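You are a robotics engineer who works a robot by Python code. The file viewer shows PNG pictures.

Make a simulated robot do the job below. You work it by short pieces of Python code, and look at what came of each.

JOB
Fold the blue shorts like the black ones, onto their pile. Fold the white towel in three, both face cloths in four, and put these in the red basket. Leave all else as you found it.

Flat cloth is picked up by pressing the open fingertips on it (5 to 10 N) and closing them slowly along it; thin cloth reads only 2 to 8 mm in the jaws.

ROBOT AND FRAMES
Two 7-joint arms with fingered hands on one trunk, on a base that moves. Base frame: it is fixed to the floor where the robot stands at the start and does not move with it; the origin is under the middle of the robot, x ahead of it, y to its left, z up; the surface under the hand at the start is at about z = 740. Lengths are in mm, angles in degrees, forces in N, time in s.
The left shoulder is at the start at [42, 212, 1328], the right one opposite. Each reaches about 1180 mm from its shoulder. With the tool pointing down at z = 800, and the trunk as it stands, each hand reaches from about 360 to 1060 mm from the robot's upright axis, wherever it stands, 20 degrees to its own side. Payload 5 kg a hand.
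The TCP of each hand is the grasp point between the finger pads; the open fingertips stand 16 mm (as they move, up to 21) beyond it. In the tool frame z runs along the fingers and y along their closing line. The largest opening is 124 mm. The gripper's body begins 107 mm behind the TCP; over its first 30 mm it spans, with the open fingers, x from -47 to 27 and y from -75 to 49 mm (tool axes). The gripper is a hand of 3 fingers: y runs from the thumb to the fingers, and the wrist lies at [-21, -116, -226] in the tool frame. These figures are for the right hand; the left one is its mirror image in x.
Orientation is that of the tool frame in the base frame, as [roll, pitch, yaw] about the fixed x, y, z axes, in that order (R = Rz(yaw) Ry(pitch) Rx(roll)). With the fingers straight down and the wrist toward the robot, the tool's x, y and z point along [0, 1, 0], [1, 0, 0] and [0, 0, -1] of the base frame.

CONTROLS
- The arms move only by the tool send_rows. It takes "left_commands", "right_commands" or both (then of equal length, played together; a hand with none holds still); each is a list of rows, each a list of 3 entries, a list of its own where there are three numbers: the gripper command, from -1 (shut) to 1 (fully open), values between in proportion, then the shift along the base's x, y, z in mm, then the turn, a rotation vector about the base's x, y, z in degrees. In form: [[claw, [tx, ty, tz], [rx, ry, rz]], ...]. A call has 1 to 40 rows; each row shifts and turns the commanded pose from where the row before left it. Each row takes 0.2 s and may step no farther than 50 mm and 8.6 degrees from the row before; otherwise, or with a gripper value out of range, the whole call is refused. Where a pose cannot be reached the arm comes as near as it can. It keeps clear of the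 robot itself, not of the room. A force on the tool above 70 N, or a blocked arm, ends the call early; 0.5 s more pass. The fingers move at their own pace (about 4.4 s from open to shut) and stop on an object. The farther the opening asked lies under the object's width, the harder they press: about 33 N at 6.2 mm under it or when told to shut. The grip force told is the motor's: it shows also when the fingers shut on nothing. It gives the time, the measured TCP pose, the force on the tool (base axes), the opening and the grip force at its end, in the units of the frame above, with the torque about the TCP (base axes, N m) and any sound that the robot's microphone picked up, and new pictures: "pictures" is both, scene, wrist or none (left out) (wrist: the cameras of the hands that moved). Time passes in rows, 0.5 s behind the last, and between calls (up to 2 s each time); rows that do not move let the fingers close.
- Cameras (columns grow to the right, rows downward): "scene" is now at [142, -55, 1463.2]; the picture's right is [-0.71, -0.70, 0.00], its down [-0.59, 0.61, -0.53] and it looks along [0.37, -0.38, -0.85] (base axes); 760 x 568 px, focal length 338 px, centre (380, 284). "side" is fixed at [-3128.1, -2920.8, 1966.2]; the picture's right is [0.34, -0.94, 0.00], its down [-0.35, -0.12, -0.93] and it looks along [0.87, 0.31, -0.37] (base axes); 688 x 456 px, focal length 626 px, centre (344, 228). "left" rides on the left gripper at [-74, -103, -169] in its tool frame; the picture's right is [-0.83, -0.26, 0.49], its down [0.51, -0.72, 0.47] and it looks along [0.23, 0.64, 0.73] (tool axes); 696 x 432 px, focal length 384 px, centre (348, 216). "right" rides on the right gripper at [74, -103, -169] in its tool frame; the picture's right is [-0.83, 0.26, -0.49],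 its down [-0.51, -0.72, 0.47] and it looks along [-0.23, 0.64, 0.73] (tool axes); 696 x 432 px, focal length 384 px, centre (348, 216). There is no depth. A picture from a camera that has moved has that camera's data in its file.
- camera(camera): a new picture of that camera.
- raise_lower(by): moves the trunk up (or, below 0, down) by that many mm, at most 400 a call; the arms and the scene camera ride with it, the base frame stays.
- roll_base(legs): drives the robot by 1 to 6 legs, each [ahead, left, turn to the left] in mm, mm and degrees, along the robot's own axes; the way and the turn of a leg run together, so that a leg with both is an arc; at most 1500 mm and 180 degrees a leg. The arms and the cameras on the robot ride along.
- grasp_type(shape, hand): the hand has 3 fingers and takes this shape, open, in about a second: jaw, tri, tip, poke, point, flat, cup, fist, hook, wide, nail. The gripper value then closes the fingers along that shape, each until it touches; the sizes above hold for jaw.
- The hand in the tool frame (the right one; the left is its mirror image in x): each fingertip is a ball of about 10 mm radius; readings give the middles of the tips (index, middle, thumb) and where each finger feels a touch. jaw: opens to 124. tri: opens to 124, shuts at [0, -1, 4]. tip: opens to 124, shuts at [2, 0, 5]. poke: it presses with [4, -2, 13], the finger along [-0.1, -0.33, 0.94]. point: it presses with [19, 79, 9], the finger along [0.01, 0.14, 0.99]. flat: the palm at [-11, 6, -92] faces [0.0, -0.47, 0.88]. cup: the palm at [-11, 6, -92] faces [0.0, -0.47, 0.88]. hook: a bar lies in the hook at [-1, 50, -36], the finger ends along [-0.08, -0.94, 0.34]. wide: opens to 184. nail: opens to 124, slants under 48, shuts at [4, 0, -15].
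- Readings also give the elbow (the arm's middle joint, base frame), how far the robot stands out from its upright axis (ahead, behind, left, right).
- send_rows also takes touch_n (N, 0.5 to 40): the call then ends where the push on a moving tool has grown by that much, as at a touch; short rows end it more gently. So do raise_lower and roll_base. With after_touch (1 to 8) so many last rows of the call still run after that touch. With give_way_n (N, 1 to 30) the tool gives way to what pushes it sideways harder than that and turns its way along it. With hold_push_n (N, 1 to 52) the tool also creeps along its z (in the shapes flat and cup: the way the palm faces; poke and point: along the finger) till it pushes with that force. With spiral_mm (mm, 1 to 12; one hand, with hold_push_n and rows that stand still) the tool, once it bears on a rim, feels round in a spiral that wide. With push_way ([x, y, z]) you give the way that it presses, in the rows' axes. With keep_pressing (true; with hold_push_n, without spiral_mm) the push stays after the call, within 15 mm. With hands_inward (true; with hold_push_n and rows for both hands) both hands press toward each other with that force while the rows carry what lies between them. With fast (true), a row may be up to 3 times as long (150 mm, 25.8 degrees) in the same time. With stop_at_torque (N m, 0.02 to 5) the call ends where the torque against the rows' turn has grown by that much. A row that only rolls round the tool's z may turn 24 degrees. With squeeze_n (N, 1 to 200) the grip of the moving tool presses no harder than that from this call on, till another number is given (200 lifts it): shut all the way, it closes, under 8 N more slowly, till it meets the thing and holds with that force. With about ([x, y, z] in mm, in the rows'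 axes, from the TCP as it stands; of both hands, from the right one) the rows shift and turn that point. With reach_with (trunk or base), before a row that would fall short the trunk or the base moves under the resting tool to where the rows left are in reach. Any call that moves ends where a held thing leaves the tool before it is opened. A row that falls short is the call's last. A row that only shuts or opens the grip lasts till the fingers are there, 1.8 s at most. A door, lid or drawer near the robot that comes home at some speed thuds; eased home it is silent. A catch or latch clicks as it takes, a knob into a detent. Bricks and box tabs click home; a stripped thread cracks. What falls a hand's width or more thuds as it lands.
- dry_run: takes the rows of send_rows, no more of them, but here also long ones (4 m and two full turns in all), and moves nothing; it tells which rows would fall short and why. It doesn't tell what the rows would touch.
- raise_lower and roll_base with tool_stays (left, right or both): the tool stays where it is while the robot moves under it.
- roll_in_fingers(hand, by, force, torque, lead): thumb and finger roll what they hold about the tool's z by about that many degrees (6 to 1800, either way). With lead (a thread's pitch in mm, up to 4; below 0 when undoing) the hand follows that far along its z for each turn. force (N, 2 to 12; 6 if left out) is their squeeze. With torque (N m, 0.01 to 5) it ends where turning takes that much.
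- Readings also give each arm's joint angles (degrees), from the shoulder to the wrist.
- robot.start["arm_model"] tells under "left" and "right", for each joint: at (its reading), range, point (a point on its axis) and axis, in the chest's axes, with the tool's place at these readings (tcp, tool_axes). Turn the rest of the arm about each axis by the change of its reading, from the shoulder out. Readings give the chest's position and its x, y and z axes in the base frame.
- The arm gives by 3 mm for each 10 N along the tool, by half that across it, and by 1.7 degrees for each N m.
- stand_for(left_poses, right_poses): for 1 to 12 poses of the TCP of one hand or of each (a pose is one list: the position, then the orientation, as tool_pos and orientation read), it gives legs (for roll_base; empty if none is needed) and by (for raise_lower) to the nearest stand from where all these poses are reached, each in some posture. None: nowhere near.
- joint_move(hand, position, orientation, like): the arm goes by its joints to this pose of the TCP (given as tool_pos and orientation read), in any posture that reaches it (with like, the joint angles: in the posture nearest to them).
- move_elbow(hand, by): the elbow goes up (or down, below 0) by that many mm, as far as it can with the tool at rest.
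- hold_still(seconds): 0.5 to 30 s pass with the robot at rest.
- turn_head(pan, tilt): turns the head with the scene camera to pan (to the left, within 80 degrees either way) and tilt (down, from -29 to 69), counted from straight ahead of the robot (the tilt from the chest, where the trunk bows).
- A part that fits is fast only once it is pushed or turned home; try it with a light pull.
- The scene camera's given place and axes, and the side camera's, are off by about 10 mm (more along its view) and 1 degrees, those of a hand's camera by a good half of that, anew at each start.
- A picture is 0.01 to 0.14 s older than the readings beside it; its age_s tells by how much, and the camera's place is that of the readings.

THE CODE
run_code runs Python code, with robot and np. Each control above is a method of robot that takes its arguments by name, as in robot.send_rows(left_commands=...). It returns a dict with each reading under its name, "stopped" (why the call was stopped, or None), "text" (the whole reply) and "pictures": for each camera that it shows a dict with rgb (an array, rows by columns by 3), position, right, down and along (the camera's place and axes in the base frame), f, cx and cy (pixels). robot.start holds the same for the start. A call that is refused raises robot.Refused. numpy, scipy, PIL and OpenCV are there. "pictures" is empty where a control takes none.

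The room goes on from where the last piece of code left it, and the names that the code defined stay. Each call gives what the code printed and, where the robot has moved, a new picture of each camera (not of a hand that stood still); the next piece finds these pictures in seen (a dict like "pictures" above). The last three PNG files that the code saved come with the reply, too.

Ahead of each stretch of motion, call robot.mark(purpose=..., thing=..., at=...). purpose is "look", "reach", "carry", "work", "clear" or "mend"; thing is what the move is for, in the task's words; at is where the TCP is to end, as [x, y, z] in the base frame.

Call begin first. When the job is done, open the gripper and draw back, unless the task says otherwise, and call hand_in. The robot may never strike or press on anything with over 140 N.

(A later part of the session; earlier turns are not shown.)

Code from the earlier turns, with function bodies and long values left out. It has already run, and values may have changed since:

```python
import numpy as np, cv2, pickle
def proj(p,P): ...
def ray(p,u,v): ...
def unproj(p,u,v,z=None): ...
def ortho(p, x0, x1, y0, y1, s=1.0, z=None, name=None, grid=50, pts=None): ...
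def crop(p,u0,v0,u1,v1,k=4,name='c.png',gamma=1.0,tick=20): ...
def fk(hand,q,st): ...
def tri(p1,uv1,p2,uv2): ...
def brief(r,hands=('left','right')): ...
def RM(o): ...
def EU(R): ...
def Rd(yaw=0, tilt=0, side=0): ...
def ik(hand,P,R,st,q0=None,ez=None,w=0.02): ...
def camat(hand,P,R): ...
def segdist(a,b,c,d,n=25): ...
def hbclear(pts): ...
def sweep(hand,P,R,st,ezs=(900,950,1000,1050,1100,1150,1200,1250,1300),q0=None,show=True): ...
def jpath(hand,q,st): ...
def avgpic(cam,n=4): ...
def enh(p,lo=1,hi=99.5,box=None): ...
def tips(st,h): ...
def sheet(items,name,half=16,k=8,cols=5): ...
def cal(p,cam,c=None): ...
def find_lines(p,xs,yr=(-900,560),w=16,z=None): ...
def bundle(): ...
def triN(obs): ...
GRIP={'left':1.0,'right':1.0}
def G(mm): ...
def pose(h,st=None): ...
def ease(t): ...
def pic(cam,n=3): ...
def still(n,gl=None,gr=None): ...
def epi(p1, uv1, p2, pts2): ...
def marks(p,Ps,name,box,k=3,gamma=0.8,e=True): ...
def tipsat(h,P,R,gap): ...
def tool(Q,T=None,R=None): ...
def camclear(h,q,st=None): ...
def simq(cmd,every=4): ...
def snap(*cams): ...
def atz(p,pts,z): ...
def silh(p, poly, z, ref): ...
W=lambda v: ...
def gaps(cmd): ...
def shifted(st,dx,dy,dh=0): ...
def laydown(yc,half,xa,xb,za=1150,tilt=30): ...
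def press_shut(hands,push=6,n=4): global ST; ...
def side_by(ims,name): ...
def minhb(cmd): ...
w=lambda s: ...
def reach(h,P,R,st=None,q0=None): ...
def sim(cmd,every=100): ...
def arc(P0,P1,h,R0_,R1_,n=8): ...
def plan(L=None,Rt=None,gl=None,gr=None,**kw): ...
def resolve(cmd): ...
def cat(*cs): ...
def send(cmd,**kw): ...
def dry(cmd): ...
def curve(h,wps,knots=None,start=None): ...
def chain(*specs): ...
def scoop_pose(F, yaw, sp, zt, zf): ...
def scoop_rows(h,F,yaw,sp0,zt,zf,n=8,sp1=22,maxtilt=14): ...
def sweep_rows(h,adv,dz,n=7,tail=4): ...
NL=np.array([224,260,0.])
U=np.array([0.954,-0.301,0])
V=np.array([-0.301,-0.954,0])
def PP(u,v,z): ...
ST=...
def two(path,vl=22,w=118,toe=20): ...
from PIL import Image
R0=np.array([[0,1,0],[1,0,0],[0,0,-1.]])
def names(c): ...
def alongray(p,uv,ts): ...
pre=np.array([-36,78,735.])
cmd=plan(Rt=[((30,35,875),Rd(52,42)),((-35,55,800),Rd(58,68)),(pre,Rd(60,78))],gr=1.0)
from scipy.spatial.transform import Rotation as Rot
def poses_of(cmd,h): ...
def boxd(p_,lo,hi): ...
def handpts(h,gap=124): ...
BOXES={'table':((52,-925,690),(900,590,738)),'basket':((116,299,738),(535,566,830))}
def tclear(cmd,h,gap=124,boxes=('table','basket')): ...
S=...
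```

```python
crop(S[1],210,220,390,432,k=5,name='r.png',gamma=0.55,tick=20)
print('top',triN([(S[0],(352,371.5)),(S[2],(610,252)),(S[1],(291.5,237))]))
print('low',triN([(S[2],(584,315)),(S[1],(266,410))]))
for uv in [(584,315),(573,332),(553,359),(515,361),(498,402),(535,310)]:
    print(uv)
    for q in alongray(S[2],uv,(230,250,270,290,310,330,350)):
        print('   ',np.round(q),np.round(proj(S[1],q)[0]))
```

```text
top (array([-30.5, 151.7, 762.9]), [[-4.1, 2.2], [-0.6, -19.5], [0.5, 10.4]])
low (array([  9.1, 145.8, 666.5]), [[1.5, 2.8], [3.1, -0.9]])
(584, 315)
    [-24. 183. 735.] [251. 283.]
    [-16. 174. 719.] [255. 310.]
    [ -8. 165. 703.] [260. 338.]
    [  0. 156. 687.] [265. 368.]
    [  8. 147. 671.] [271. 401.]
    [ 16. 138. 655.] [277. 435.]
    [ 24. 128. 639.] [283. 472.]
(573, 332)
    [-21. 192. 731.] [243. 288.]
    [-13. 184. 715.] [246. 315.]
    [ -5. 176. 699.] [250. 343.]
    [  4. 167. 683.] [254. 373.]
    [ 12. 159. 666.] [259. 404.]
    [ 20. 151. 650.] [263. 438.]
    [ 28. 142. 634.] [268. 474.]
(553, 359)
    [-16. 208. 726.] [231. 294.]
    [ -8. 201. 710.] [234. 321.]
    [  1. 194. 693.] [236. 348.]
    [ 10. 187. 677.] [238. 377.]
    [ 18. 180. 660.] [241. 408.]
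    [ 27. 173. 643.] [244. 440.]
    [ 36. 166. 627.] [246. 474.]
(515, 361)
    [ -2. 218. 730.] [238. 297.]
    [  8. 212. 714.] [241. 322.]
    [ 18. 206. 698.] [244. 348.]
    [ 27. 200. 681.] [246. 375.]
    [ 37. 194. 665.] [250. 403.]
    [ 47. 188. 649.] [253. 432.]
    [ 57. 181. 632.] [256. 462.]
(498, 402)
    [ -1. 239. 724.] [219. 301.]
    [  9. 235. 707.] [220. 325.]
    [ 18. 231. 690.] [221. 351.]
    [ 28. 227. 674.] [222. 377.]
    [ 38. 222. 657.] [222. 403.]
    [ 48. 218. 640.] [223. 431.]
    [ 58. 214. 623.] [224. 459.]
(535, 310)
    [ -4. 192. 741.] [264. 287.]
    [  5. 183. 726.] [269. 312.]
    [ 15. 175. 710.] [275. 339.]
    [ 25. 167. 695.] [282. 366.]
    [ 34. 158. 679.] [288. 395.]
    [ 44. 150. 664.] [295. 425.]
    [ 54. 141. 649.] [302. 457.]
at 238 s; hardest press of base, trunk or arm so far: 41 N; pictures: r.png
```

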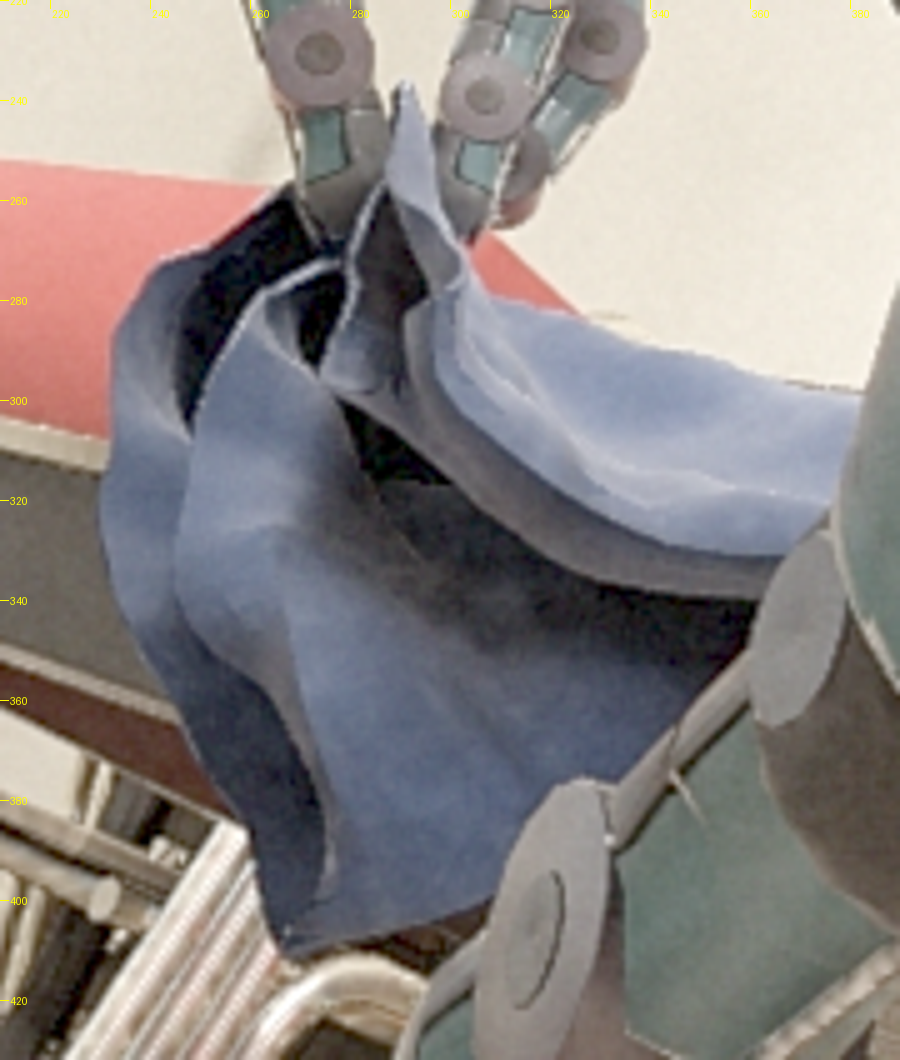

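```python
print('top',triN([(S[0],(352,371.5)),(S[2],(610,252)),(S[1],(292,283))]))
Rq=Rd(67,85)
inP=np.array([32,160,652.])+72*Rq[:,1]-2*Rq[:,2]
print(inP)
cmd=plan(Rt=[(inP+[-12,-62,0],Rd(65,83)),(inP+[-2,-25,0],Rq),(inP,Rq)],v=18)
print(len(cmd['right_commands']))
if tclear(cmd,'right')>3:
    robot.mark(purpose='reach',thing='blue shorts',at=[float(x) for x in inP])
    send(cmd)
    S=snap('scene','right','left')
    crop(S[2],330,130,696,432,k=3,name='l.png',gamma=0.6,tick=20)
    crop(S[1],130,130,470,432,k=3,name='r.png',gamma=0.6,tick=20)
```

```text
top (array([-21.4, 146.2, 740.7]), [[0.3, 0.8], [-4.6, -0.0], [-0.6, -0.4]])
[ 33.67343269 163.94236035 723.90032975]
11
  clear right [(('table', 'body'), (3, 9)), (('table', 'neck'), (28, 10)), (('table', 'thumb'), (33, 10)), (('table', 'thumbmid'), (33, 10)), (('table', 'middle'), (47, 6))]
at 238 s; hardest press of base, trunk or arm so far: 41 N; pictures: none, as the robot has not moved
```

```python
robot.mark(purpose='reach',thing='blue shorts',at=[float(x) for x in inP])
send(cmd)
S=snap('scene','right','left')
crop(S[2],330,130,696,432,k=3,name='l.png',gamma=0.6,tick=20)
crop(S[1],130,130,470,432,k=3,name='r.png',gamma=0.6,tick=20)
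print(ST['right_fingertips'])
```

```text
t 241.4 stopped: None | base [-348.8, 38.9, -0.3] chest [-324.3, 37.5, 1332.5]
  right pos [33.4, 163.7, 724.3] ori [95.4, 0.0, 157.2] F [-0.3, 0.1, 0.0] gap 116.9 gf 0.1 elb [-243.8, -358.2, 887.1] q [23.8, 26.4, -65.5, 79.4, 9.4, 63.4, 9.6]
  > right joints allow a turn about the tool's z of: [100.0, -130.0]
  > hardest press of base, trunk or arm so far: 41 N
  > stops so far: 1
[[9.5, 71.0, 3.7], [-15.4, 71.1, 5.2], [0.0, -72.8, 2.1]]
at 242 s; hardest press of base, trunk or arm so far: 41 N; pictures: scene, right, side, l.png, r.png
```

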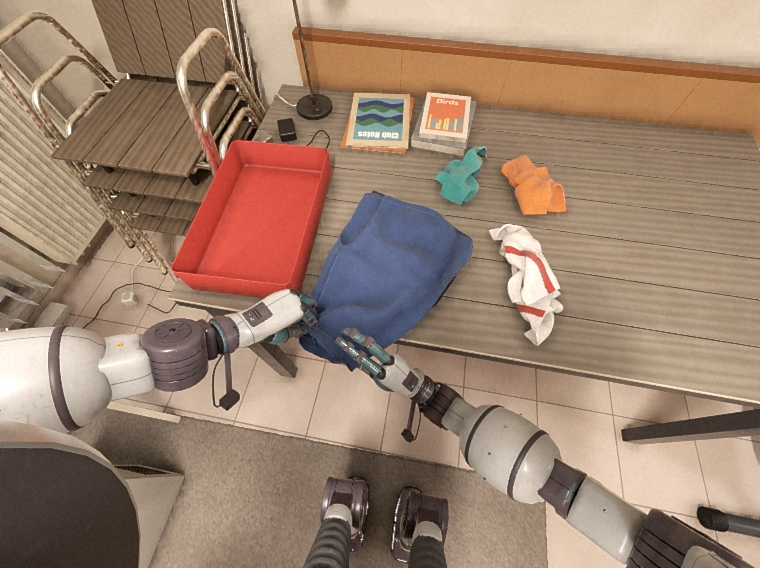

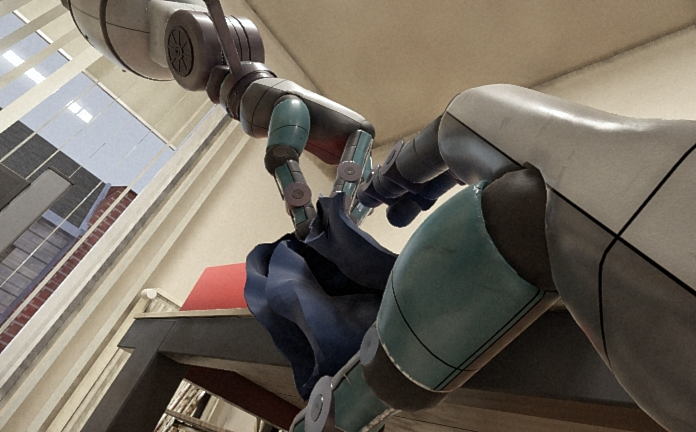

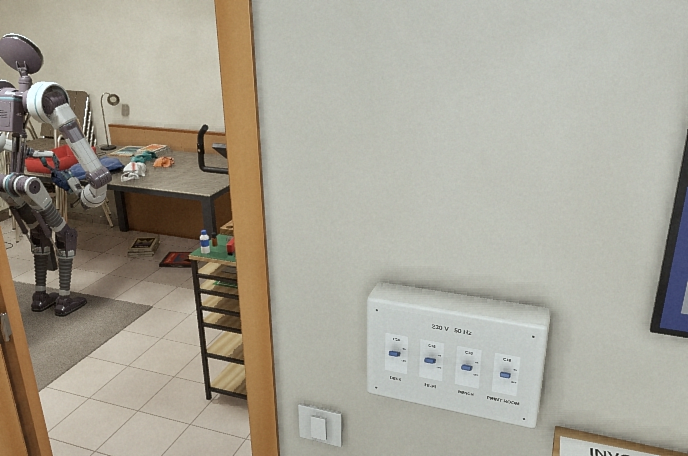

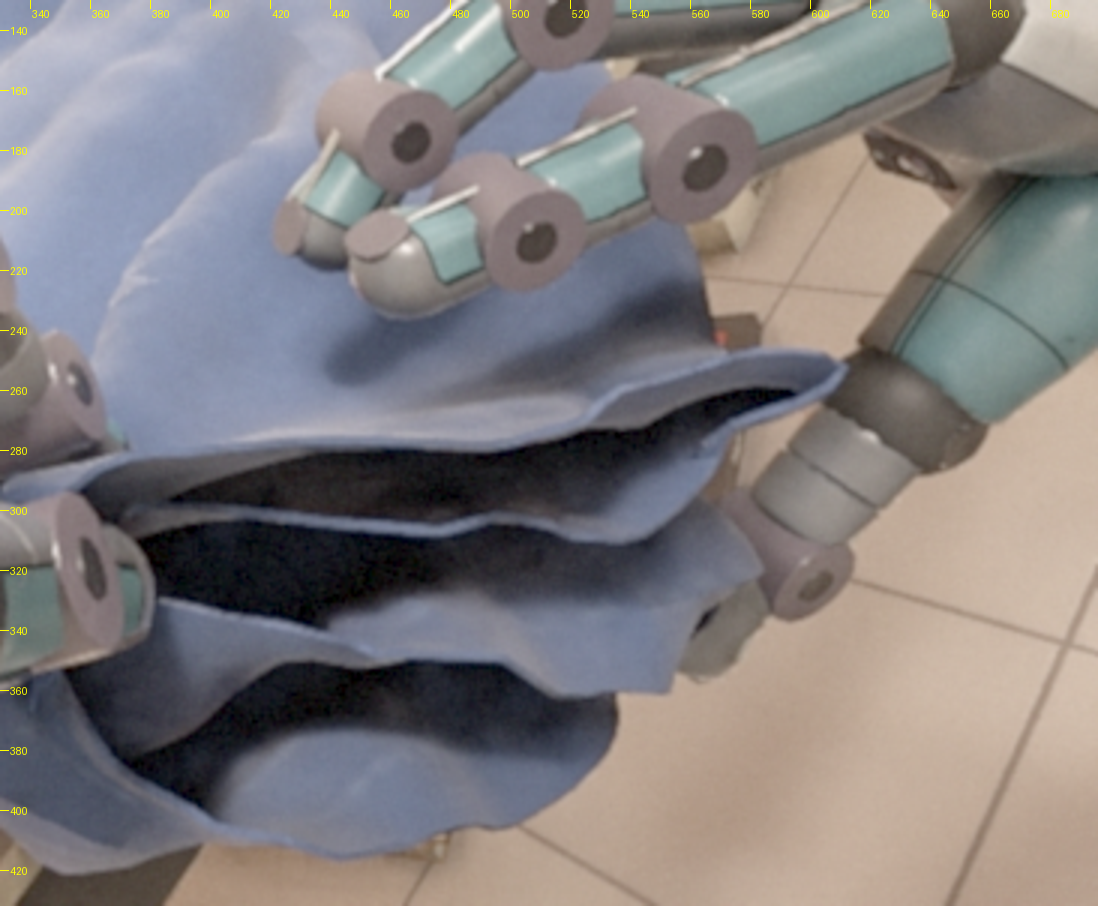

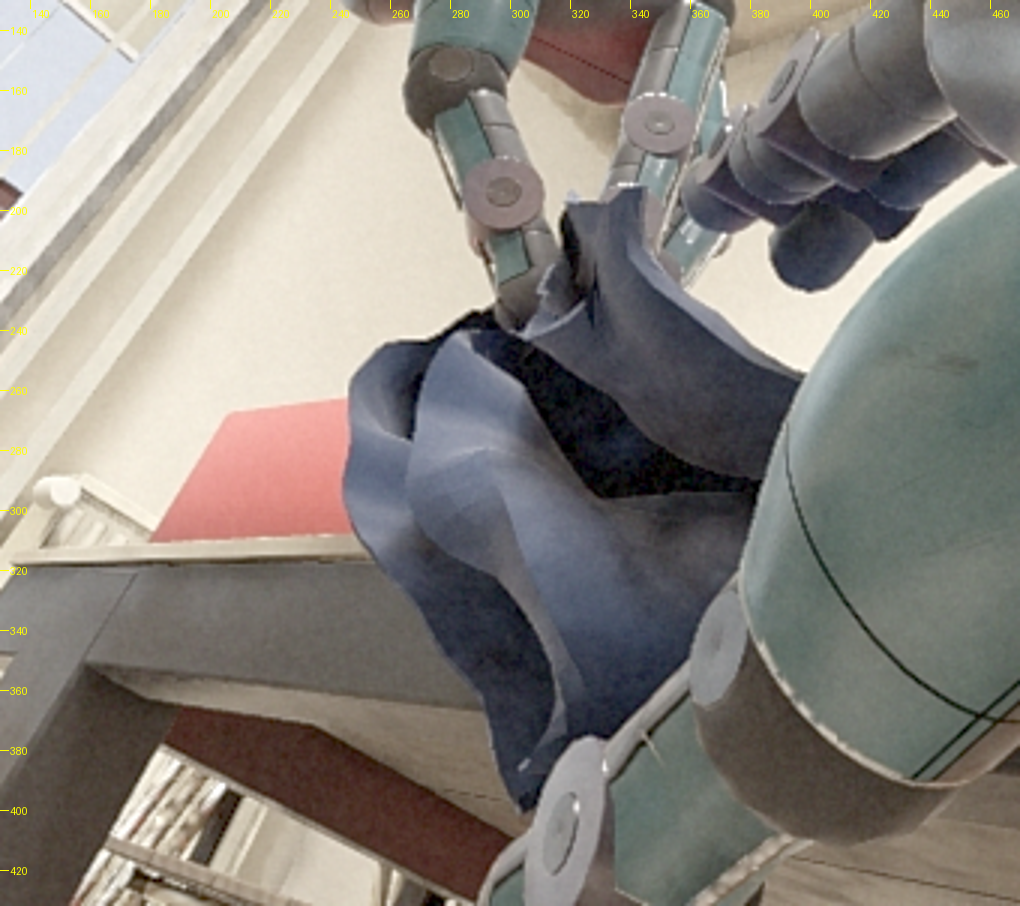

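```python
print(triN([(S[2],(582,320)),(S[1],(305,400))]))
print(triN([(S[2],(566,334)),(S[1],(305,400))]))
pA,rA=pose('right')
# rows: TCP way and gap
way=[((40,168,723),124),((46,171,723),124),((46,171,724),118),((45,170,726),112),((42,169,729),106),((38,168,732),100),((33,166,735),95),((28,165,737),89),((23,164,739),84),((19,163,741),78),((16,162,743),73),((14,161,744),67),((12,160,745),62),((11,160,746),56),((10,160,746),51)]
rows=[];pp_=pA.copy()
for i,(q_,g_) in enumerate(way):
    rows.append([G(g_),list(np.array(q_,float)-pp_),[0,0,-1.6 if i<5 else 0]]); pp_=np.array(q_,float)
cmd={'right_commands':rows}
tclear(cmd,'right')
for (p_,r_),(q_,g_) in zip(poses_of(cmd,'right'),way): print(np.round(p_+r_@np.array([0,-g_/2-10,3])),end=' ')
```

```text
(array([ 10.6, 148.1, 662.4]), [[1.5, 3.3], [5.5, -1.9]])
(array([ 17.9, 159.4, 662.6]), [[-0.6, -1.2], [-2.0, 0.6]])
  clear right [(('table', 'body'), (-3, 1)), (('table', 'thumb'), (24, 5)), (('table', 'neck'), (25, 1)), (('table', 'thumbmid'), (26, 1)), (('table', 'fingmid'), (42, 1))]
[ 38. 165. 651.] [ 44. 168. 651.] [ 44. 168. 655.] [ 43. 167. 660.] [ 40. 166. 666.] [ 37. 166. 672.] [ 32. 164. 677.] [ 27. 163. 682.] [ 22. 162. 687.] [ 18. 162. 692.] [ 15. 161. 696.] [ 13. 160. 700.] [ 12. 159. 704.] [ 11. 159. 708.] [ 10. 160. 710.]
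at 242 s; hardest press of base, trunk or arm so far: 41 N; pictures: none, as the robot has not moved
```

```python
robot.mark(purpose='reach',thing='blue shorts',at=[10,160,746])
send(cmd)
S=snap('scene','right','left')
crop(S[2],330,130,696,432,k=3,name='l.png',gamma=0.6,tick=20)
crop(S[1],130,130,470,432,k=3,name='r.png',gamma=0.6,tick=20)
print(GRIP)
```

```text
t 246.1 stopped: None | base [-348.8, 38.9, -0.3] chest [-324.5, 37.7, 1333.0]
  right pos [10.2, 160.1, 745.9] ori [95.5, 0.1, 149.2] F [-0.2, 0.4, -0.3] gap 49.6 gf 0.0 elb [-296.0, -367.8, 888.1] q [16.7, 27.6, -61.8, 86.9, 12.5, 59.1, 0.8]
  > right joints allow a turn about the tool's z of: [80.0, -120.0]
  > hardest press of base, trunk or arm so far: 41 N
  > stops so far: 1
{'left': -1, 'right': -0.17741935483870963}
at 246 s; hardest press of base, trunk or arm so far: 41 N; pictures: scene, right, side, l.png, r.png
```

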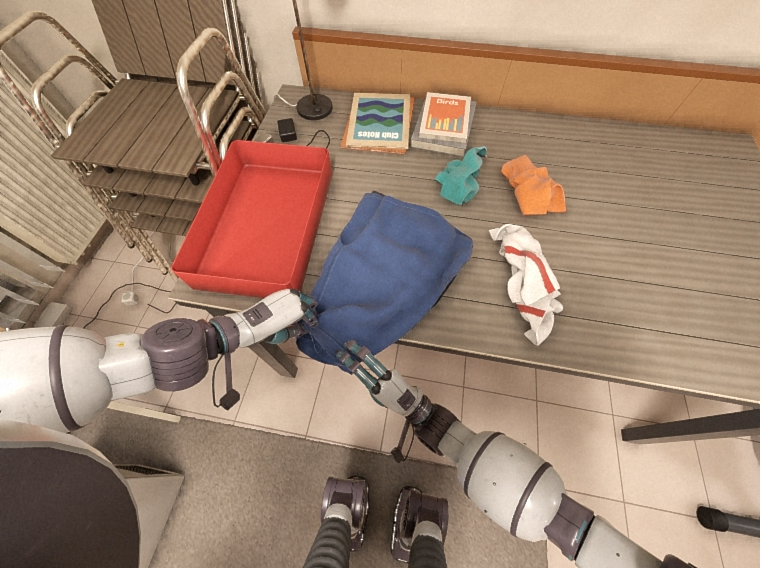

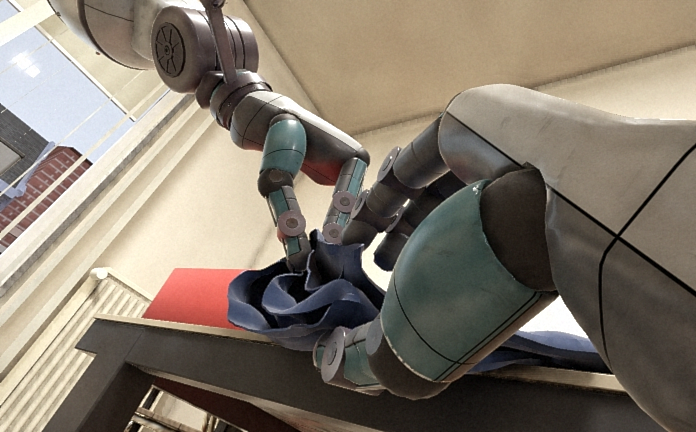

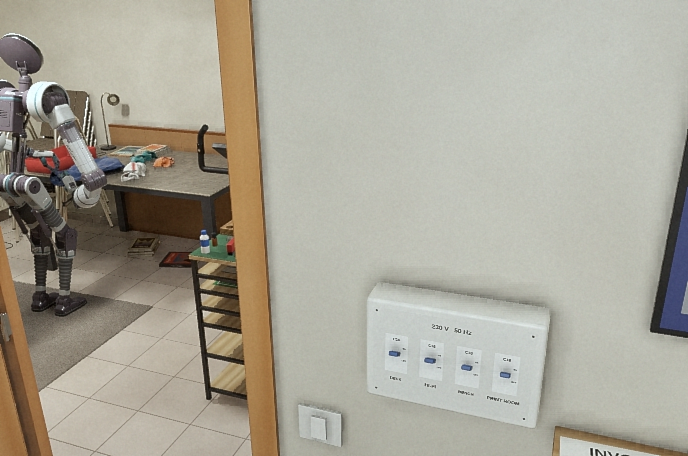

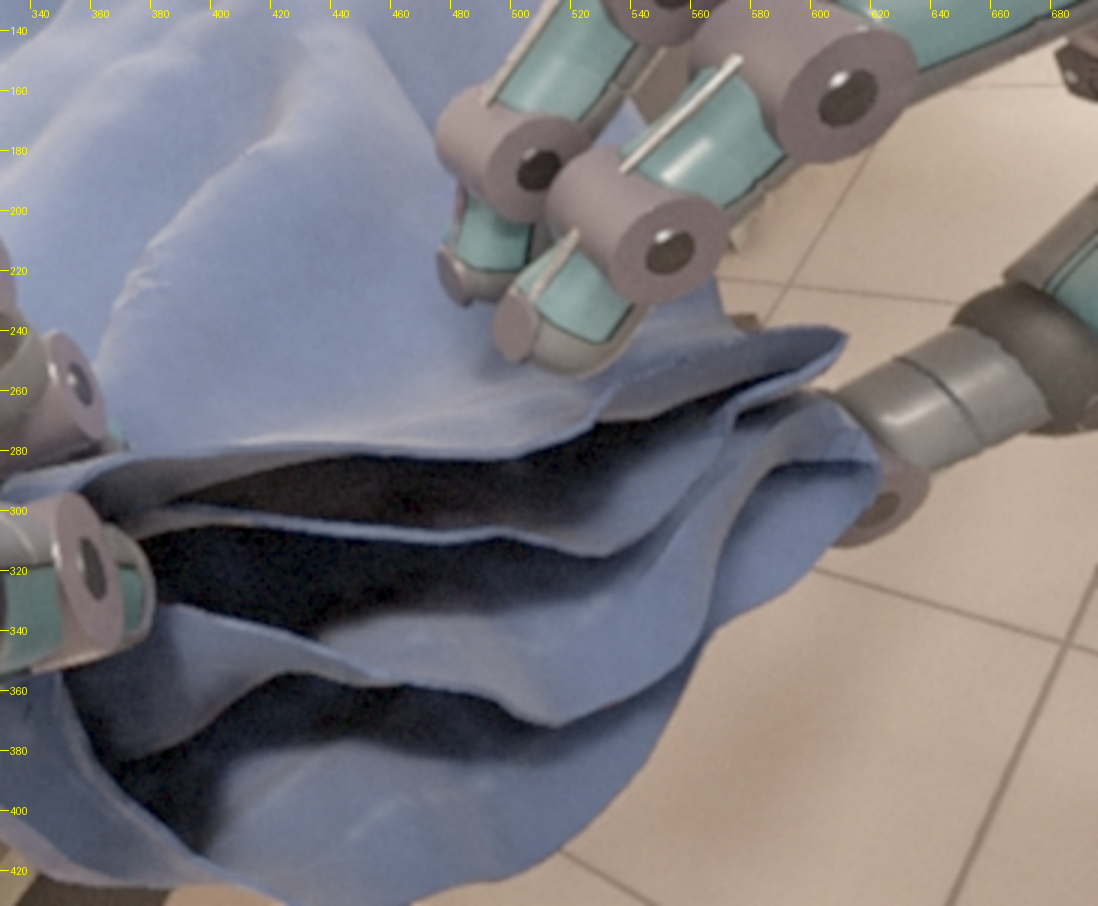

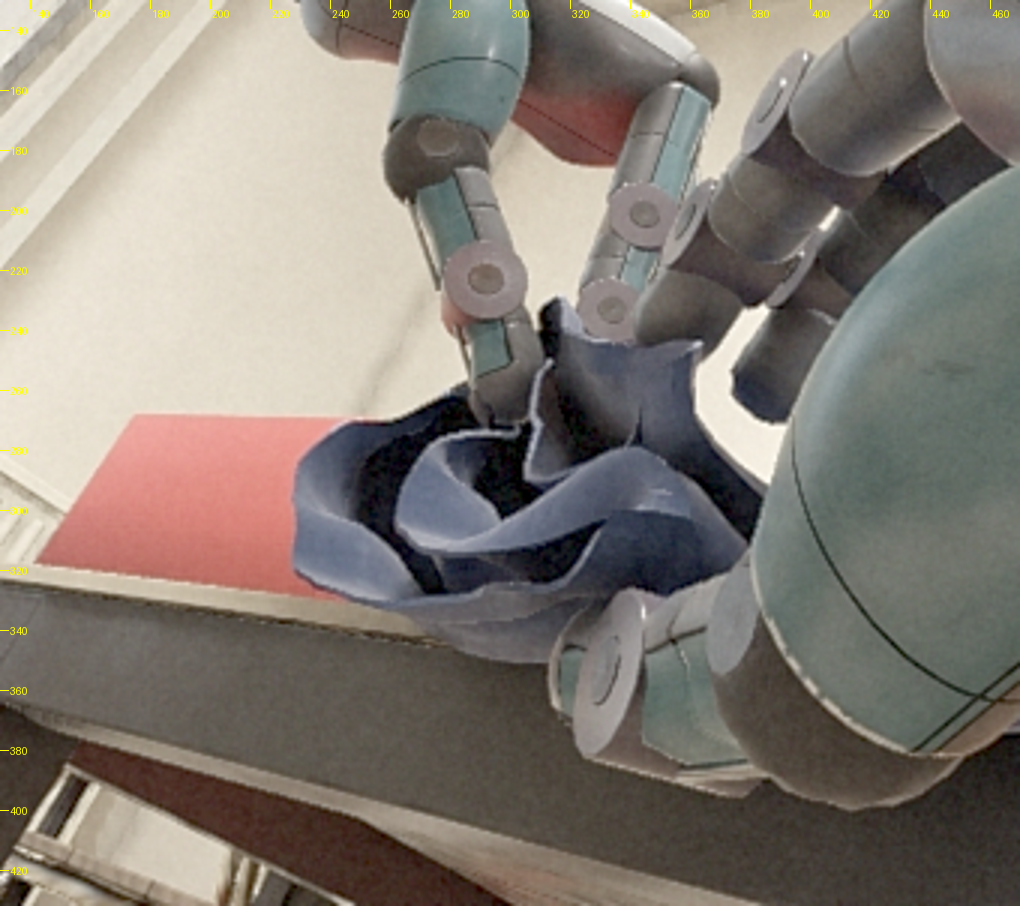

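```python
def Rw(yaw,tilt,side=0):
    return (Rot.from_euler('z',yaw,degrees=True)*Rot.from_euler('y',-tilt,degrees=True)*Rot.from_euler('x',side,degrees=True)).as_matrix()@R0
print(np.round(Rw(-17.5,25,58),2),np.round(Rd(-17.5,25,58),2),np.round(pose('right')[1],2),np.round(Rw(-17.5,80,70),2),sep='\n')
def uv_(p_): d_=np.array(p_[:2])-np.array(NL[:2]); return np.round([d_@np.array(U[:2]),d_@np.array(V[:2])],0)
print(uv_(pose('left')[0]),uv_(pose('right')[0]))
Lw=[(PP(-140,55,850),Rw(-35,25)),(PP(-40,48,965),Rw(-32,30,-5)),(PP(80,42,1100),Rw(-30,30,-12)),(PP(185,40,1222),Rw(-28,28,-15))]
Rw_=[(PP(-150,166,832),Rw(-17.5,70,68)),(PP(-42,165,962),Rw(-17.5,45,62)),(PP(80,161,1100),Rw(-17.5,30,58)),(PP(185,160,1222),Rw(-17.5,20,55))]
close=plan(Rt=[(pose('right')[0]+[3,0,4],pose('right')[1])],gr=-1,v=1,tail=6)
print(len(close['right_commands']))
cmd=chain(dict(Rt=[(pose('right')[0]+[3,0,4],pose('right')[1])],gr=-1,v=1,tail=5),dict(L=Lw,Rt=Rw_,v=34))
print(sim(cmd,6)); tclear(cmd,'right',0); tclear(cmd,'left',0); print(gaps(cmd))
```

```text
[[-0.18  0.86  0.47]
 [ 0.61 -0.27  0.74]
 [ 0.77  0.42 -0.48]]
[[-0.18  0.86  0.47]
 [ 0.61 -0.27  0.74]
 [ 0.77  0.42 -0.48]]
[[-0.86  0.05  0.51]
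 [ 0.51  0.08  0.85]
 [-0.    1.   -0.1 ]]
[[-0.78  0.17  0.6 ]
 [ 0.6  -0.05  0.79]
 [ 0.16  0.98 -0.06]]
[-158.   60.] [-174.  160.]
13
   left 5 [ 56. 250. 800.] [  3.  73. -39. 132. -25. -19.  72.] elb [-318.  702. 1167.]
   right 5 [ 13. 160. 750.] [ 17.  28. -62.  87.  13.  59.   1.] elb [-295. -369.  889.]
   left 11 [ 56. 250. 800.] [  3.  73. -39. 132. -25. -19.  72.] elb [-318.  702. 1167.]
   right 11 [ 13. 160. 750.] [ 17.  28. -62.  87.  13.  59.   1.] elb [-295. -369.  889.]
   left 17 [ 80. 249. 862.] [  2.  77. -34. 136. -24. -22.  77.] elb [-309.  711. 1196.]
   right 17 [ 22. 152. 801.] [ 10.  28. -56.  98.  22.  51.   0.] elb [-342. -375.  893.]
   left 23 [182. 224. 977.] [ 32.  77. -43. 136.   8. -22.  62.] elb [-247.  709. 1204.]
   right 23 [112. 122. 936.] [ -4.  17. -32. 124.  45.   8.  -7.] elb [-444. -294.  884.]
   left 29 [ 282.  197. 1094.] [ 62.  71. -54. 128.  49. -28.  39.] elb [-158.  691. 1210.]
   right 29 [ 229.   89. 1073.] [  7. -16. -10. 135.  25. -46.   9.] elb [-359.  -34.  871.]
   left 35 [ 370.  172. 1199.] [ 79.  60. -54. 117.  66. -40.  30.] elb [ -64.  649. 1218.]
   right 35 [ 331.   58. 1196.] [ 35. -22.  -1. 131.  12. -76.  24.] elb [-140.    9.  915.]
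   left 39 [ 388.  166. 1222.] [ 82.  58. -54. 114.  69. -43.  29.] elb [ -43.  638. 1223.]
   right 39 [ 352.   52. 1222.] [ 41. -22.   1. 128.  10. -81.  27.] elb [-96.   5. 934.]
  rows 40 {'err': 0, 'hb': 661, 'arms': 68, 'cam': 76, 'low': -143}
False
  clear right [(('table', 'middle'), (21, 3)), (('table', 'thumb'), (28, 12)), (('table', 'index'), (39, 11)), (('table', 'body'), (40, 5)), (('table', 'thumbmid'), (50, 12))]
  clear left [(('basket', 'middle'), (42, 16)), (('table', 'thumb'), (46, 11)), (('table', 'index'), (52, 0)), (('table', 'middle'), (52, 0)), (('basket', 'fingmid'), (56, 11))]
[115. 114. 113. 113. 112. 112. 112. 112. 112. 112. 112. 112. 112. 114.
 116. 120. 124. 128. 133. 137. 138. 136. 133. 130. 128. 127. 126. 125.
 124. 123. 122. 121. 121. 120. 120. 120. 120. 120. 120. 120.]
at 246 s; hardest press of base, trunk or arm so far: 41 N; pictures: none, as the robot has not moved
```

```python
Lw=[(PP(-135,55,850),Rw(-35,25)),(PP(-40,48,965),Rw(-32,30,-5)),(PP(80,42,1100),Rw(-30,30,-12)),(PP(185,40,1222),Rw(-28,28,-15))]
Rw_=[(PP(-143,167,828),Rw(-17.5,68,66)),(PP(-42,167,962),Rw(-17.5,50,60)),(PP(80,163,1100),Rw(-17.5,38,55)),(PP(185,162,1222),Rw(-17.5,30,52))]
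cmd=chain(dict(Rt=[(pose('right')[0]+[3,0,4],pose('right')[1])],gr=-1,v=1,tail=4),dict(L=Lw,Rt=Rw_,v=34,knots=np.array([0,.13,.43,.73,1])))
print(sim(cmd,50)); print(gaps(cmd)); print(len(cmd['left_commands']))
r_=robot.dry_run(**{k:v_[:40] for k,v_ in cmd.items()}); print(r_['text'][:1500])
```

```text
left 35 [ 388.  166. 1222.] [ 82.  58. -54. 114.  69. -43.  29.] elb [ -43.  638. 1223.]
   right 35 [ 352.   50. 1222.] [ 38. -22.  -1. 129.  10. -73.  18.] elb [-120.    7.  923.]
  rows 36 {'err': 0, 'hb': 661, 'arms': 67, 'cam': 77, 'low': -143}
False
[115. 114. 113. 113. 112. 112. 112. 112. 112. 112. 112. 112. 112. 112.
 112. 113. 116. 117. 118. 119. 119. 119. 120. 120. 120. 121. 121. 121.
 121. 122. 122. 122. 122. 122. 122. 122.]
36
Traceback (most recent call last):
  File "code104", line 5, in <module>
    r_=robot.dry_run(**{k:v_[:40] for k,v_ in cmd.items()}); print(r_['text'][:1500])
Refused: null is not a number from -1 to 1
at 246 s; hardest press of base, trunk or arm so far: 41 N; pictures: none, as the robot has not moved
```

```python
r_=dry(cmd)
print(type(r_))
```

```text
36 rows: every row is in reach
<class 'bool'>
at 246 s; hardest press of base, trunk or arm so far: 41 N; pictures: scene, side
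```

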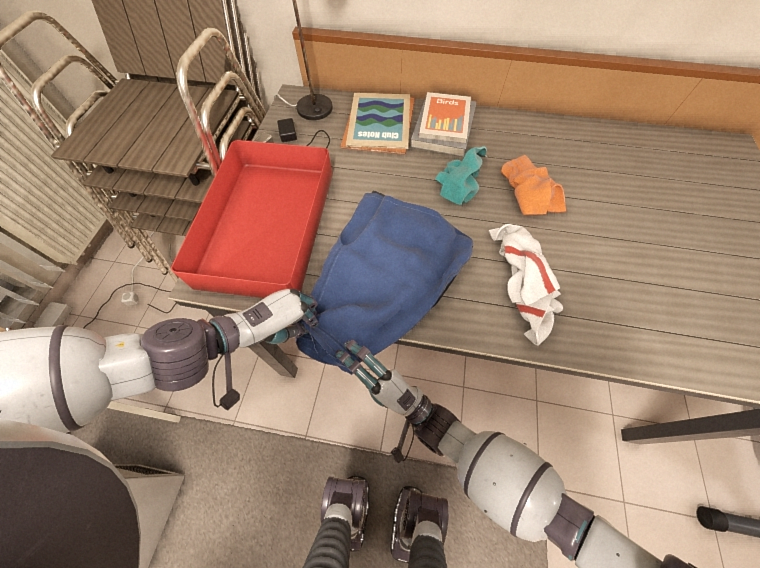

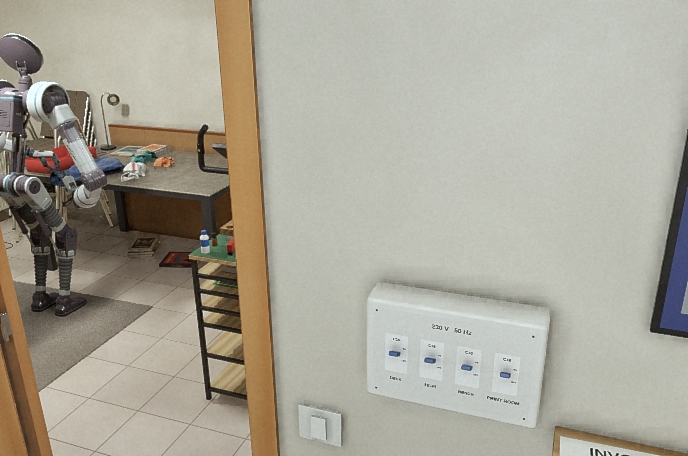

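```python
robot.mark(purpose='reach',thing='blue shorts',at=[13,160,750])
cmd=plan(Rt=[(pose('right')[0]+[3,0,4],pose('right')[1])],gr=-1,v=1,tail=3)
send(cmd)
S=snap('scene','right','left')
crop(S[2],330,130,696,432,k=3,name='l.png',gamma=0.6,tick=20)
```

```text
t 250.5 stopped: None | base [-348.8, 38.9, -0.3] chest [-324.6, 37.6, 1333.0]
  right pos [13.6, 159.9, 749.8] ori [95.5, 0.1, 149.2] F [-0.8, 0.4, -0.2] gap 0.0 gf 33.1 elb [-295.1, -369.3, 889.1] q [16.9, 27.8, -61.7, 87.4, 12.6, 58.6, 1.0]
  > right joints allow a turn about the tool's z of: [80.0, -120.0]
  > hardest press of base, trunk or arm so far: 41 N
  > stops so far: 1
at 251 s; hardest press of base, trunk or arm so far: 41 N; pictures: scene, right, side, l.png
```

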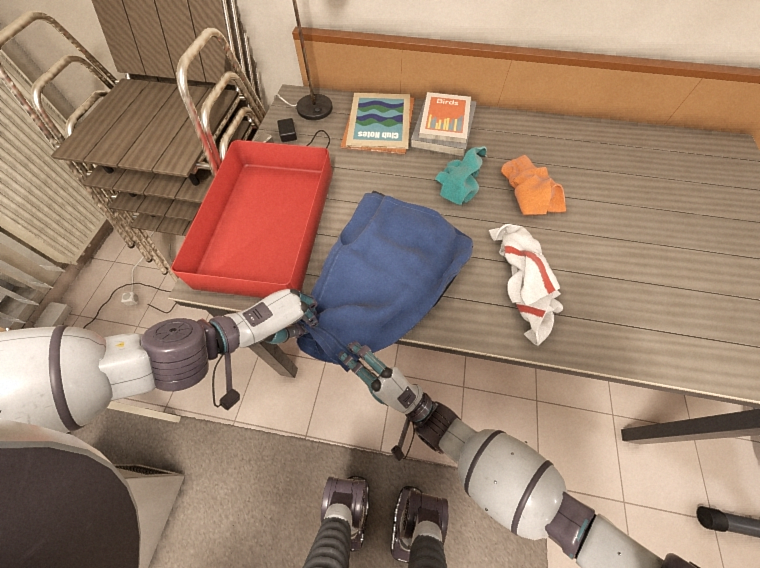

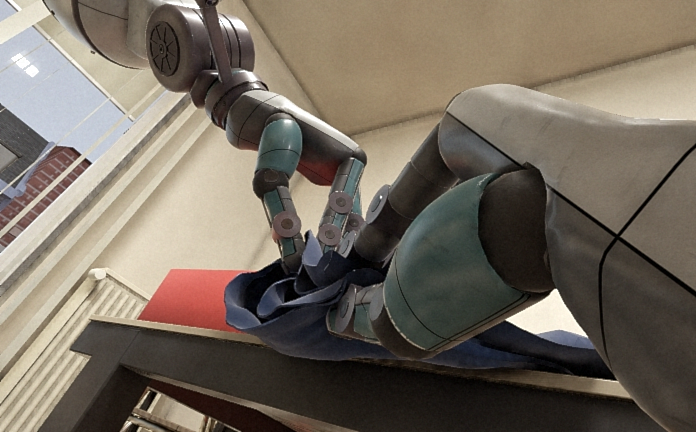

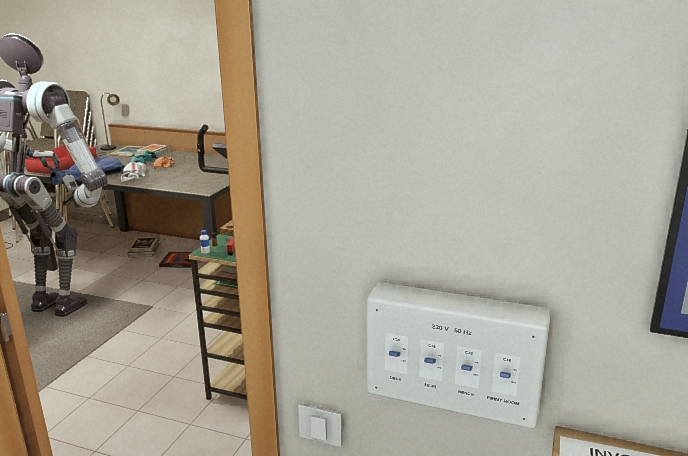

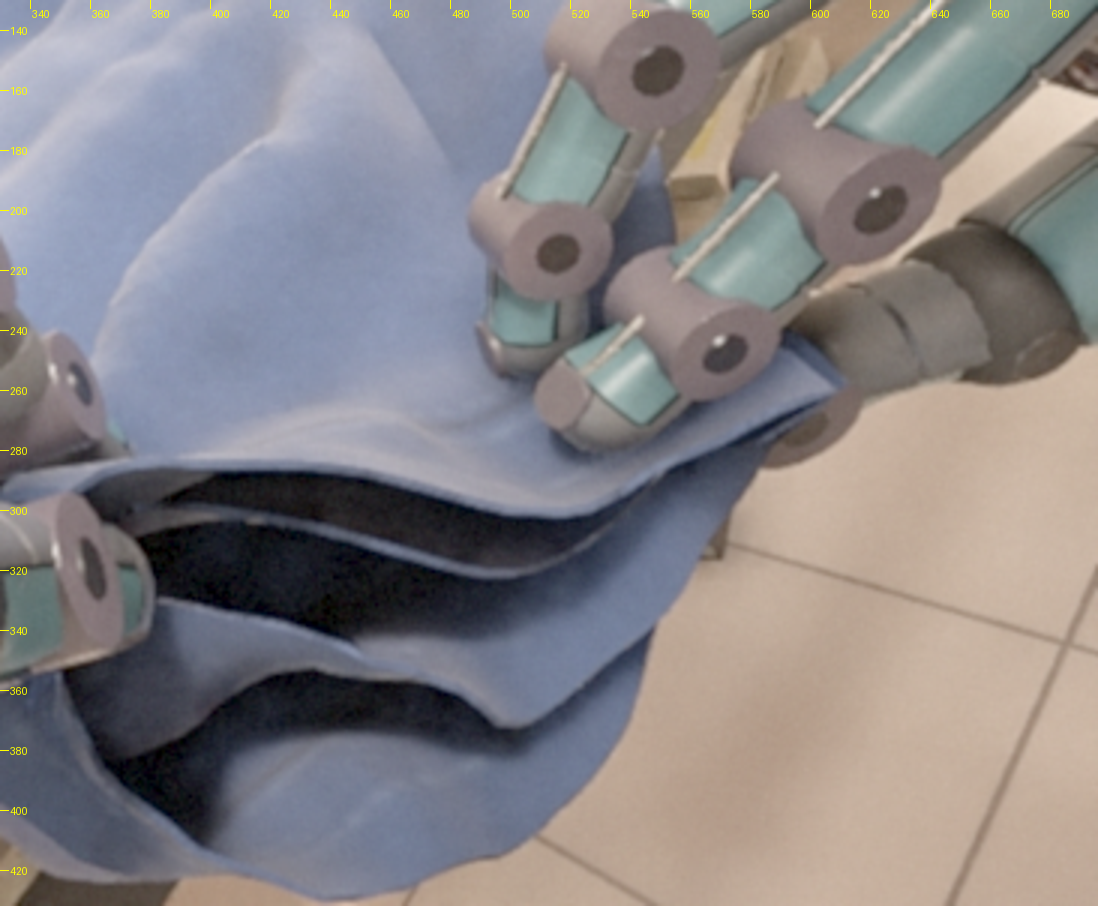

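```python
Lw=[(PP(-135,55,850),Rw(-35,25)),(PP(-40,48,965),Rw(-32,30,-5)),(PP(80,42,1100),Rw(-30,30,-12)),(PP(185,40,1222),Rw(-28,28,-15))]
Rw_=[(PP(-143,166,828),Rw(-17.5,68,66)),(PP(-42,164,962),Rw(-17.5,50,60)),(PP(80,159,1100),Rw(-17.5,38,55)),(PP(185,157,1222),Rw(-17.5,30,52))]
cmd=plan(L=Lw,Rt=Rw_,v=32,knots=np.array([0,.13,.43,.73,1]))
print(gaps(cmd))
robot.mark(purpose='work',thing='blue shorts',at=[float(x) for x in Rw_[-1][0]])
send(cmd)
S=snap('scene','right','left')
```

```text
[112. 111. 111. 111. 112. 114. 115. 116. 116. 116. 116. 116. 116. 117.
 117. 117. 117. 117. 117. 117. 117. 117. 117. 117. 117. 117. 117.]
t 257.3 stopped: None | base [-348.8, 38.9, -0.3] chest [-323.9, 37.5, 1332.2]
  left pos [388.9, 165.9, 1222.5] ori [151.1, 13.3, 54.7] F [-0.2, -2.2, -1.0] gap 0.0 gf 33.0 elb [-43.0, 639.0, 1226.0] q [82.5, 57.9, -54.6, 114.4, 69.3, -42.3, 29.1]
  right pos [353.4, 55.3, 1222.2] ori [136.6, -43.3, 105.3] F [0.0, 2.4, -1.3] gap 0.0 gf 32.1 elb [-62.1, -263.9, 922.0] q [44.7, 12.4, -21.7, 129.2, 10.0, -65.6, 59.0]
  > left joints allow a turn about the tool's z of: [190.0, -140.0]
  > right joints allow a turn about the tool's z of: [70.0, -70.0]
  > hardest press of base, trunk or arm so far: 41 N
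  > stops so far: 1
at 258 s; hardest press of base, trunk or arm so far: 41 N; pictures: scene, right, left, side
```

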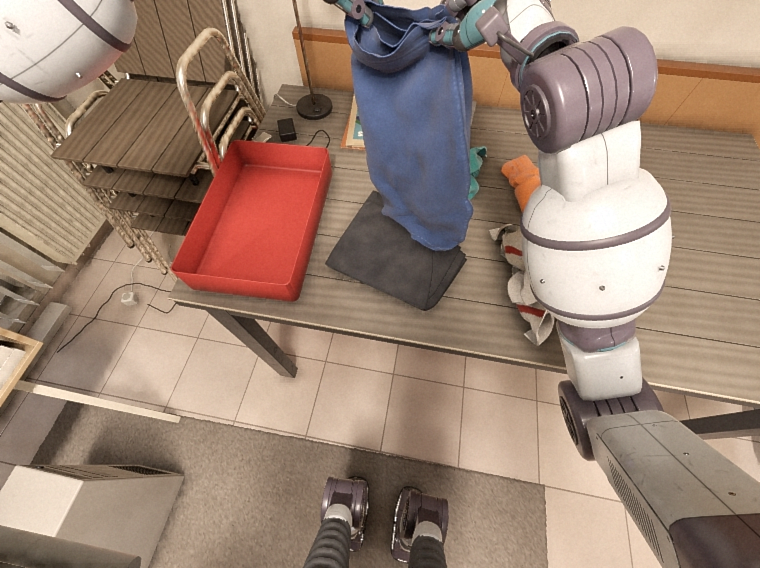

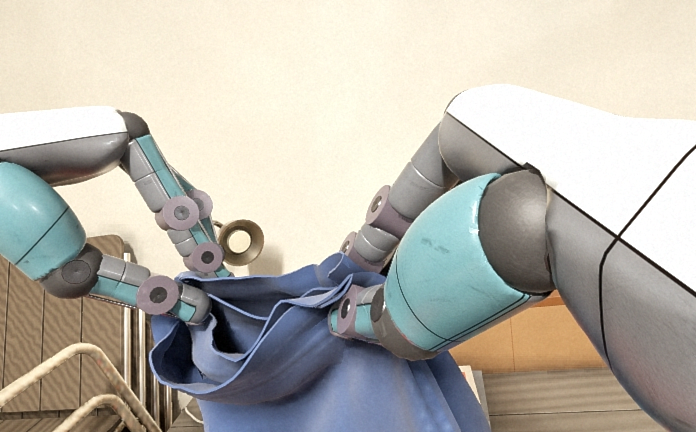

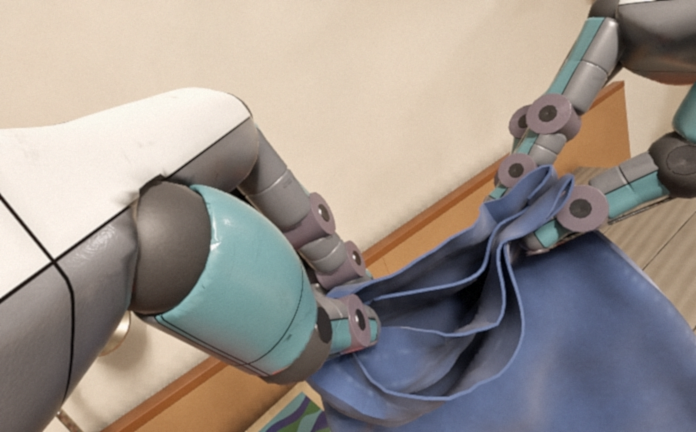

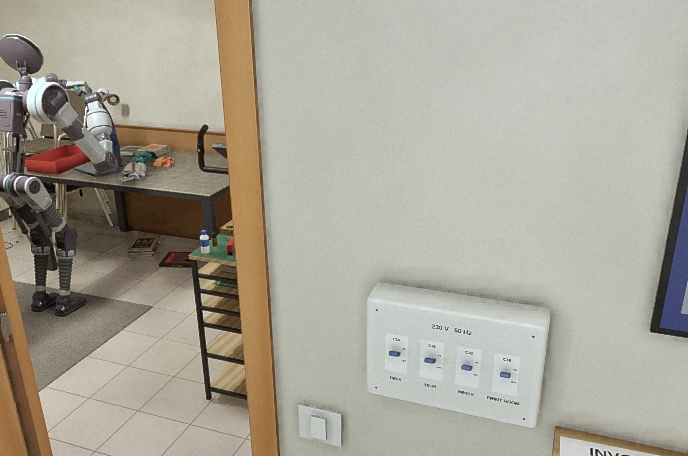

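```python
crop(S[0],320,0,500,320,k=3,name='c.png',gamma=0.7,tick=20)
for u_ in (150,190,230):
  for z_ in (763,790):
    print(u_,z_,[np.round(proj(S[0],PP(u_,v_,z_))[0]).tolist() for v_ in (0,20,140,275)])
for z_ in (1200,1100,1000,900): print(z_,[np.round(proj(S[0],PP(190,v_,z_))[0]).tolist() for v_ in (0,20,40,200,240,275)])
```

```text
150 763 [[356.0, 218.0], [362.0, 221.0], [404.0, 238.0], [455.0, 258.0]]
150 790 [[355.0, 211.0], [362.0, 214.0], [405.0, 231.0], [457.0, 252.0]]
190 763 [[363.0, 207.0], [369.0, 210.0], [411.0, 226.0], [461.0, 246.0]]
190 790 [[362.0, 200.0], [369.0, 203.0], [412.0, 219.0], [463.0, 239.0]]
230 763 [[370.0, 197.0], [376.0, 200.0], [417.0, 215.0], [466.0, 234.0]]
230 790 [[369.0, 190.0], [376.0, 192.0], [418.0, 208.0], [469.0, 227.0]]
1200 [[348.0, 13.0], [360.0, 15.0], [371.0, 18.0], [474.0, 44.0], [502.0, 51.0], [528.0, 58.0]]
1100 [[353.0, 79.0], [363.0, 82.0], [373.0, 85.0], [460.0, 111.0], [483.0, 118.0], [504.0, 124.0]]
1000 [[357.0, 129.0], [366.0, 132.0], [374.0, 135.0], [449.0, 160.0], [469.0, 166.0], [487.0, 172.0]]
900 [[360.0, 167.0], [367.0, 170.0], [375.0, 173.0], [441.0, 197.0], [458.0, 203.0], [474.0, 209.0]]
at 258 s; hardest press of base, trunk or arm so far: 41 N; pictures: c.png
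```

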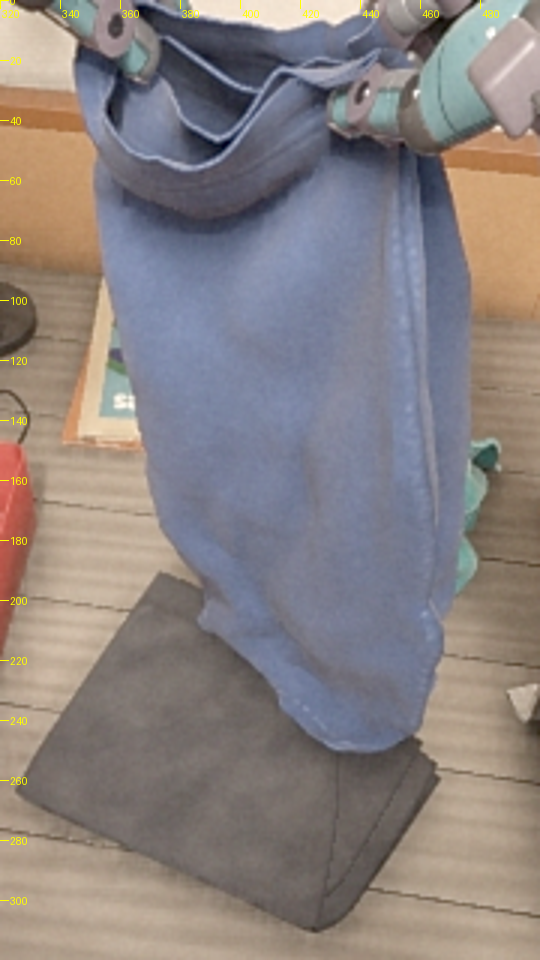

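```python
def both(path,wd=116):
    return dict(L=[(PP(u_,v_,z_),Rw(yl,tl,sl)) for u_,v_,z_,yl,tl,sl,tr,sr in path],Rt=[(PP(u_,v_+wd,z_),Rw(-17.5,tr,sr)) for u_,v_,z_,yl,tl,sl,tr,sr in path])
path=[(232,30,1210,-28,28,-15,30,52),(160,30,1165,-28,30,-13,33,53),(45,33,1092,-30,33,-10,40,56),(-58,37,1002,-32,36,-5,48,60),(-145,40,902,-33,38,0,56,62)]
cmd=chain(dict(**both(path[:1]),v=14),dict(**both(path[1:]),v=26))
print(sim(cmd,8)); print(gaps(cmd)); tclear(cmd,'left',0); tclear(cmd,'right',0)
```

```text
left 7 [ 422.  166. 1201.] [ 82.  55. -56. 110.  69. -40.  26.] elb [ -29.  626. 1215.]
   right 7 [ 387.   55. 1201.] [ 45.  13. -22. 124.  10. -60.  58.] elb [ -62. -266.  923.]
   left 15 [ 278.  209. 1107.] [ 61.  73. -52. 130.  45. -26.  43.] elb [-175.  699. 1220.]
   right 15 [ 243.   99. 1107.] [ 20.  12. -28. 136.  -7. -42.  57.] elb [-252. -257.  857.]
   left 23 [132. 249. 975.] [-11.  76.  -7. 139. -22. -16.  82.] elb [-331.  713. 1204.]
   right 23 [ 97. 139. 975.] [ -9.   8. -29. 129. -24.   0.  52.] elb [-490. -224.  886.]
   left 30 [ 74. 265. 902.] [-27.  61.   1. 137. -35.  -7.  76.] elb [-445.  666. 1135.]
   right 30 [ 39. 155. 902.] [-17.   4. -26. 120. -26.  21.  46.] elb [-551. -193.  914.]
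  rows 31 {'err': np.float64(0.1), 'hb': 729, 'arms': 64, 'cam': 71, 'low': 45}
True
[116. 116. 116. 116. 116. 116. 116. 116. 116. 116. 116. 116. 116. 116.
 116. 116. 116. 116. 116. 116. 116. 116. 116. 116. 116. 116. 116. 116.
 116. 116. 116.]
  clear left [(('basket', 'middle'), (73, 30)), (('basket', 'thumb'), (75, 30)), (('basket', 'index'), (86, 30)), (('basket', 'thumbmid'), (116, 30)), (('basket', 'fingmid'), (123, 30))]
  clear right [(('table', 'thumbmid'), (139, 30)), (('table', 'thumb'), (146, 30)), (('table', 'body'), (148, 30)), (('table', 'middle'), (153, 30)), (('basket', 'thumb'), (164, 30))]
at 258 s; hardest press of base, trunk or arm so far: 41 N; pictures: none, as the robot has not moved
```

```python
robot.mark(purpose='work',thing='blue shorts',at=[float(x) for x in PP(-145,156,902)])
send(cmd)
S=snap('scene','right','left')
ortho(S[0],-80,560,-200,380,s=1.5,z=778,name='o.png',pts=[PP(u_,v_,778) for u_,v_ in [(0,0),(0,264),(190,277),(256,183),(256,0),(190,0),(190,140)]])
```

```text
t 266.4 stopped: None | base [-348.8, 38.9, -0.3] chest [-323.8, 37.6, 1332.1]
  left pos [73.0, 265.4, 901.9] ori [142.2, 0.1, 57.0] F [0.1, -1.2, -0.1] gap 0.0 gf 33.1 elb [-314.2, 721.9, 1244.9] q [-13.0, 82.8, -24.5, 137.0, -72.3, -28.5, 122.7]
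  right pos [38.7, 154.9, 902.0] ori [108.0, -29.7, 129.3] F [0.4, 1.3, -0.6] gap 0.0 gf 33.0 elb [-333.0, -406.0, 907.1] q [11.8, 32.7, -63.2, 120.2, -109.3, -41.3, 144.1]
  > left joints allow a turn about the tool's z of: [30.0, -40.0]
  > right joints allow a turn about the tool's z of: [100.0, -200.0]
  > hardest press of base, trunk or arm so far: 41 N
  > stops so far: 1
at 267 s; hardest press of base, trunk or arm so far: 41 N; pictures: scene, right, left, side, o.png
```

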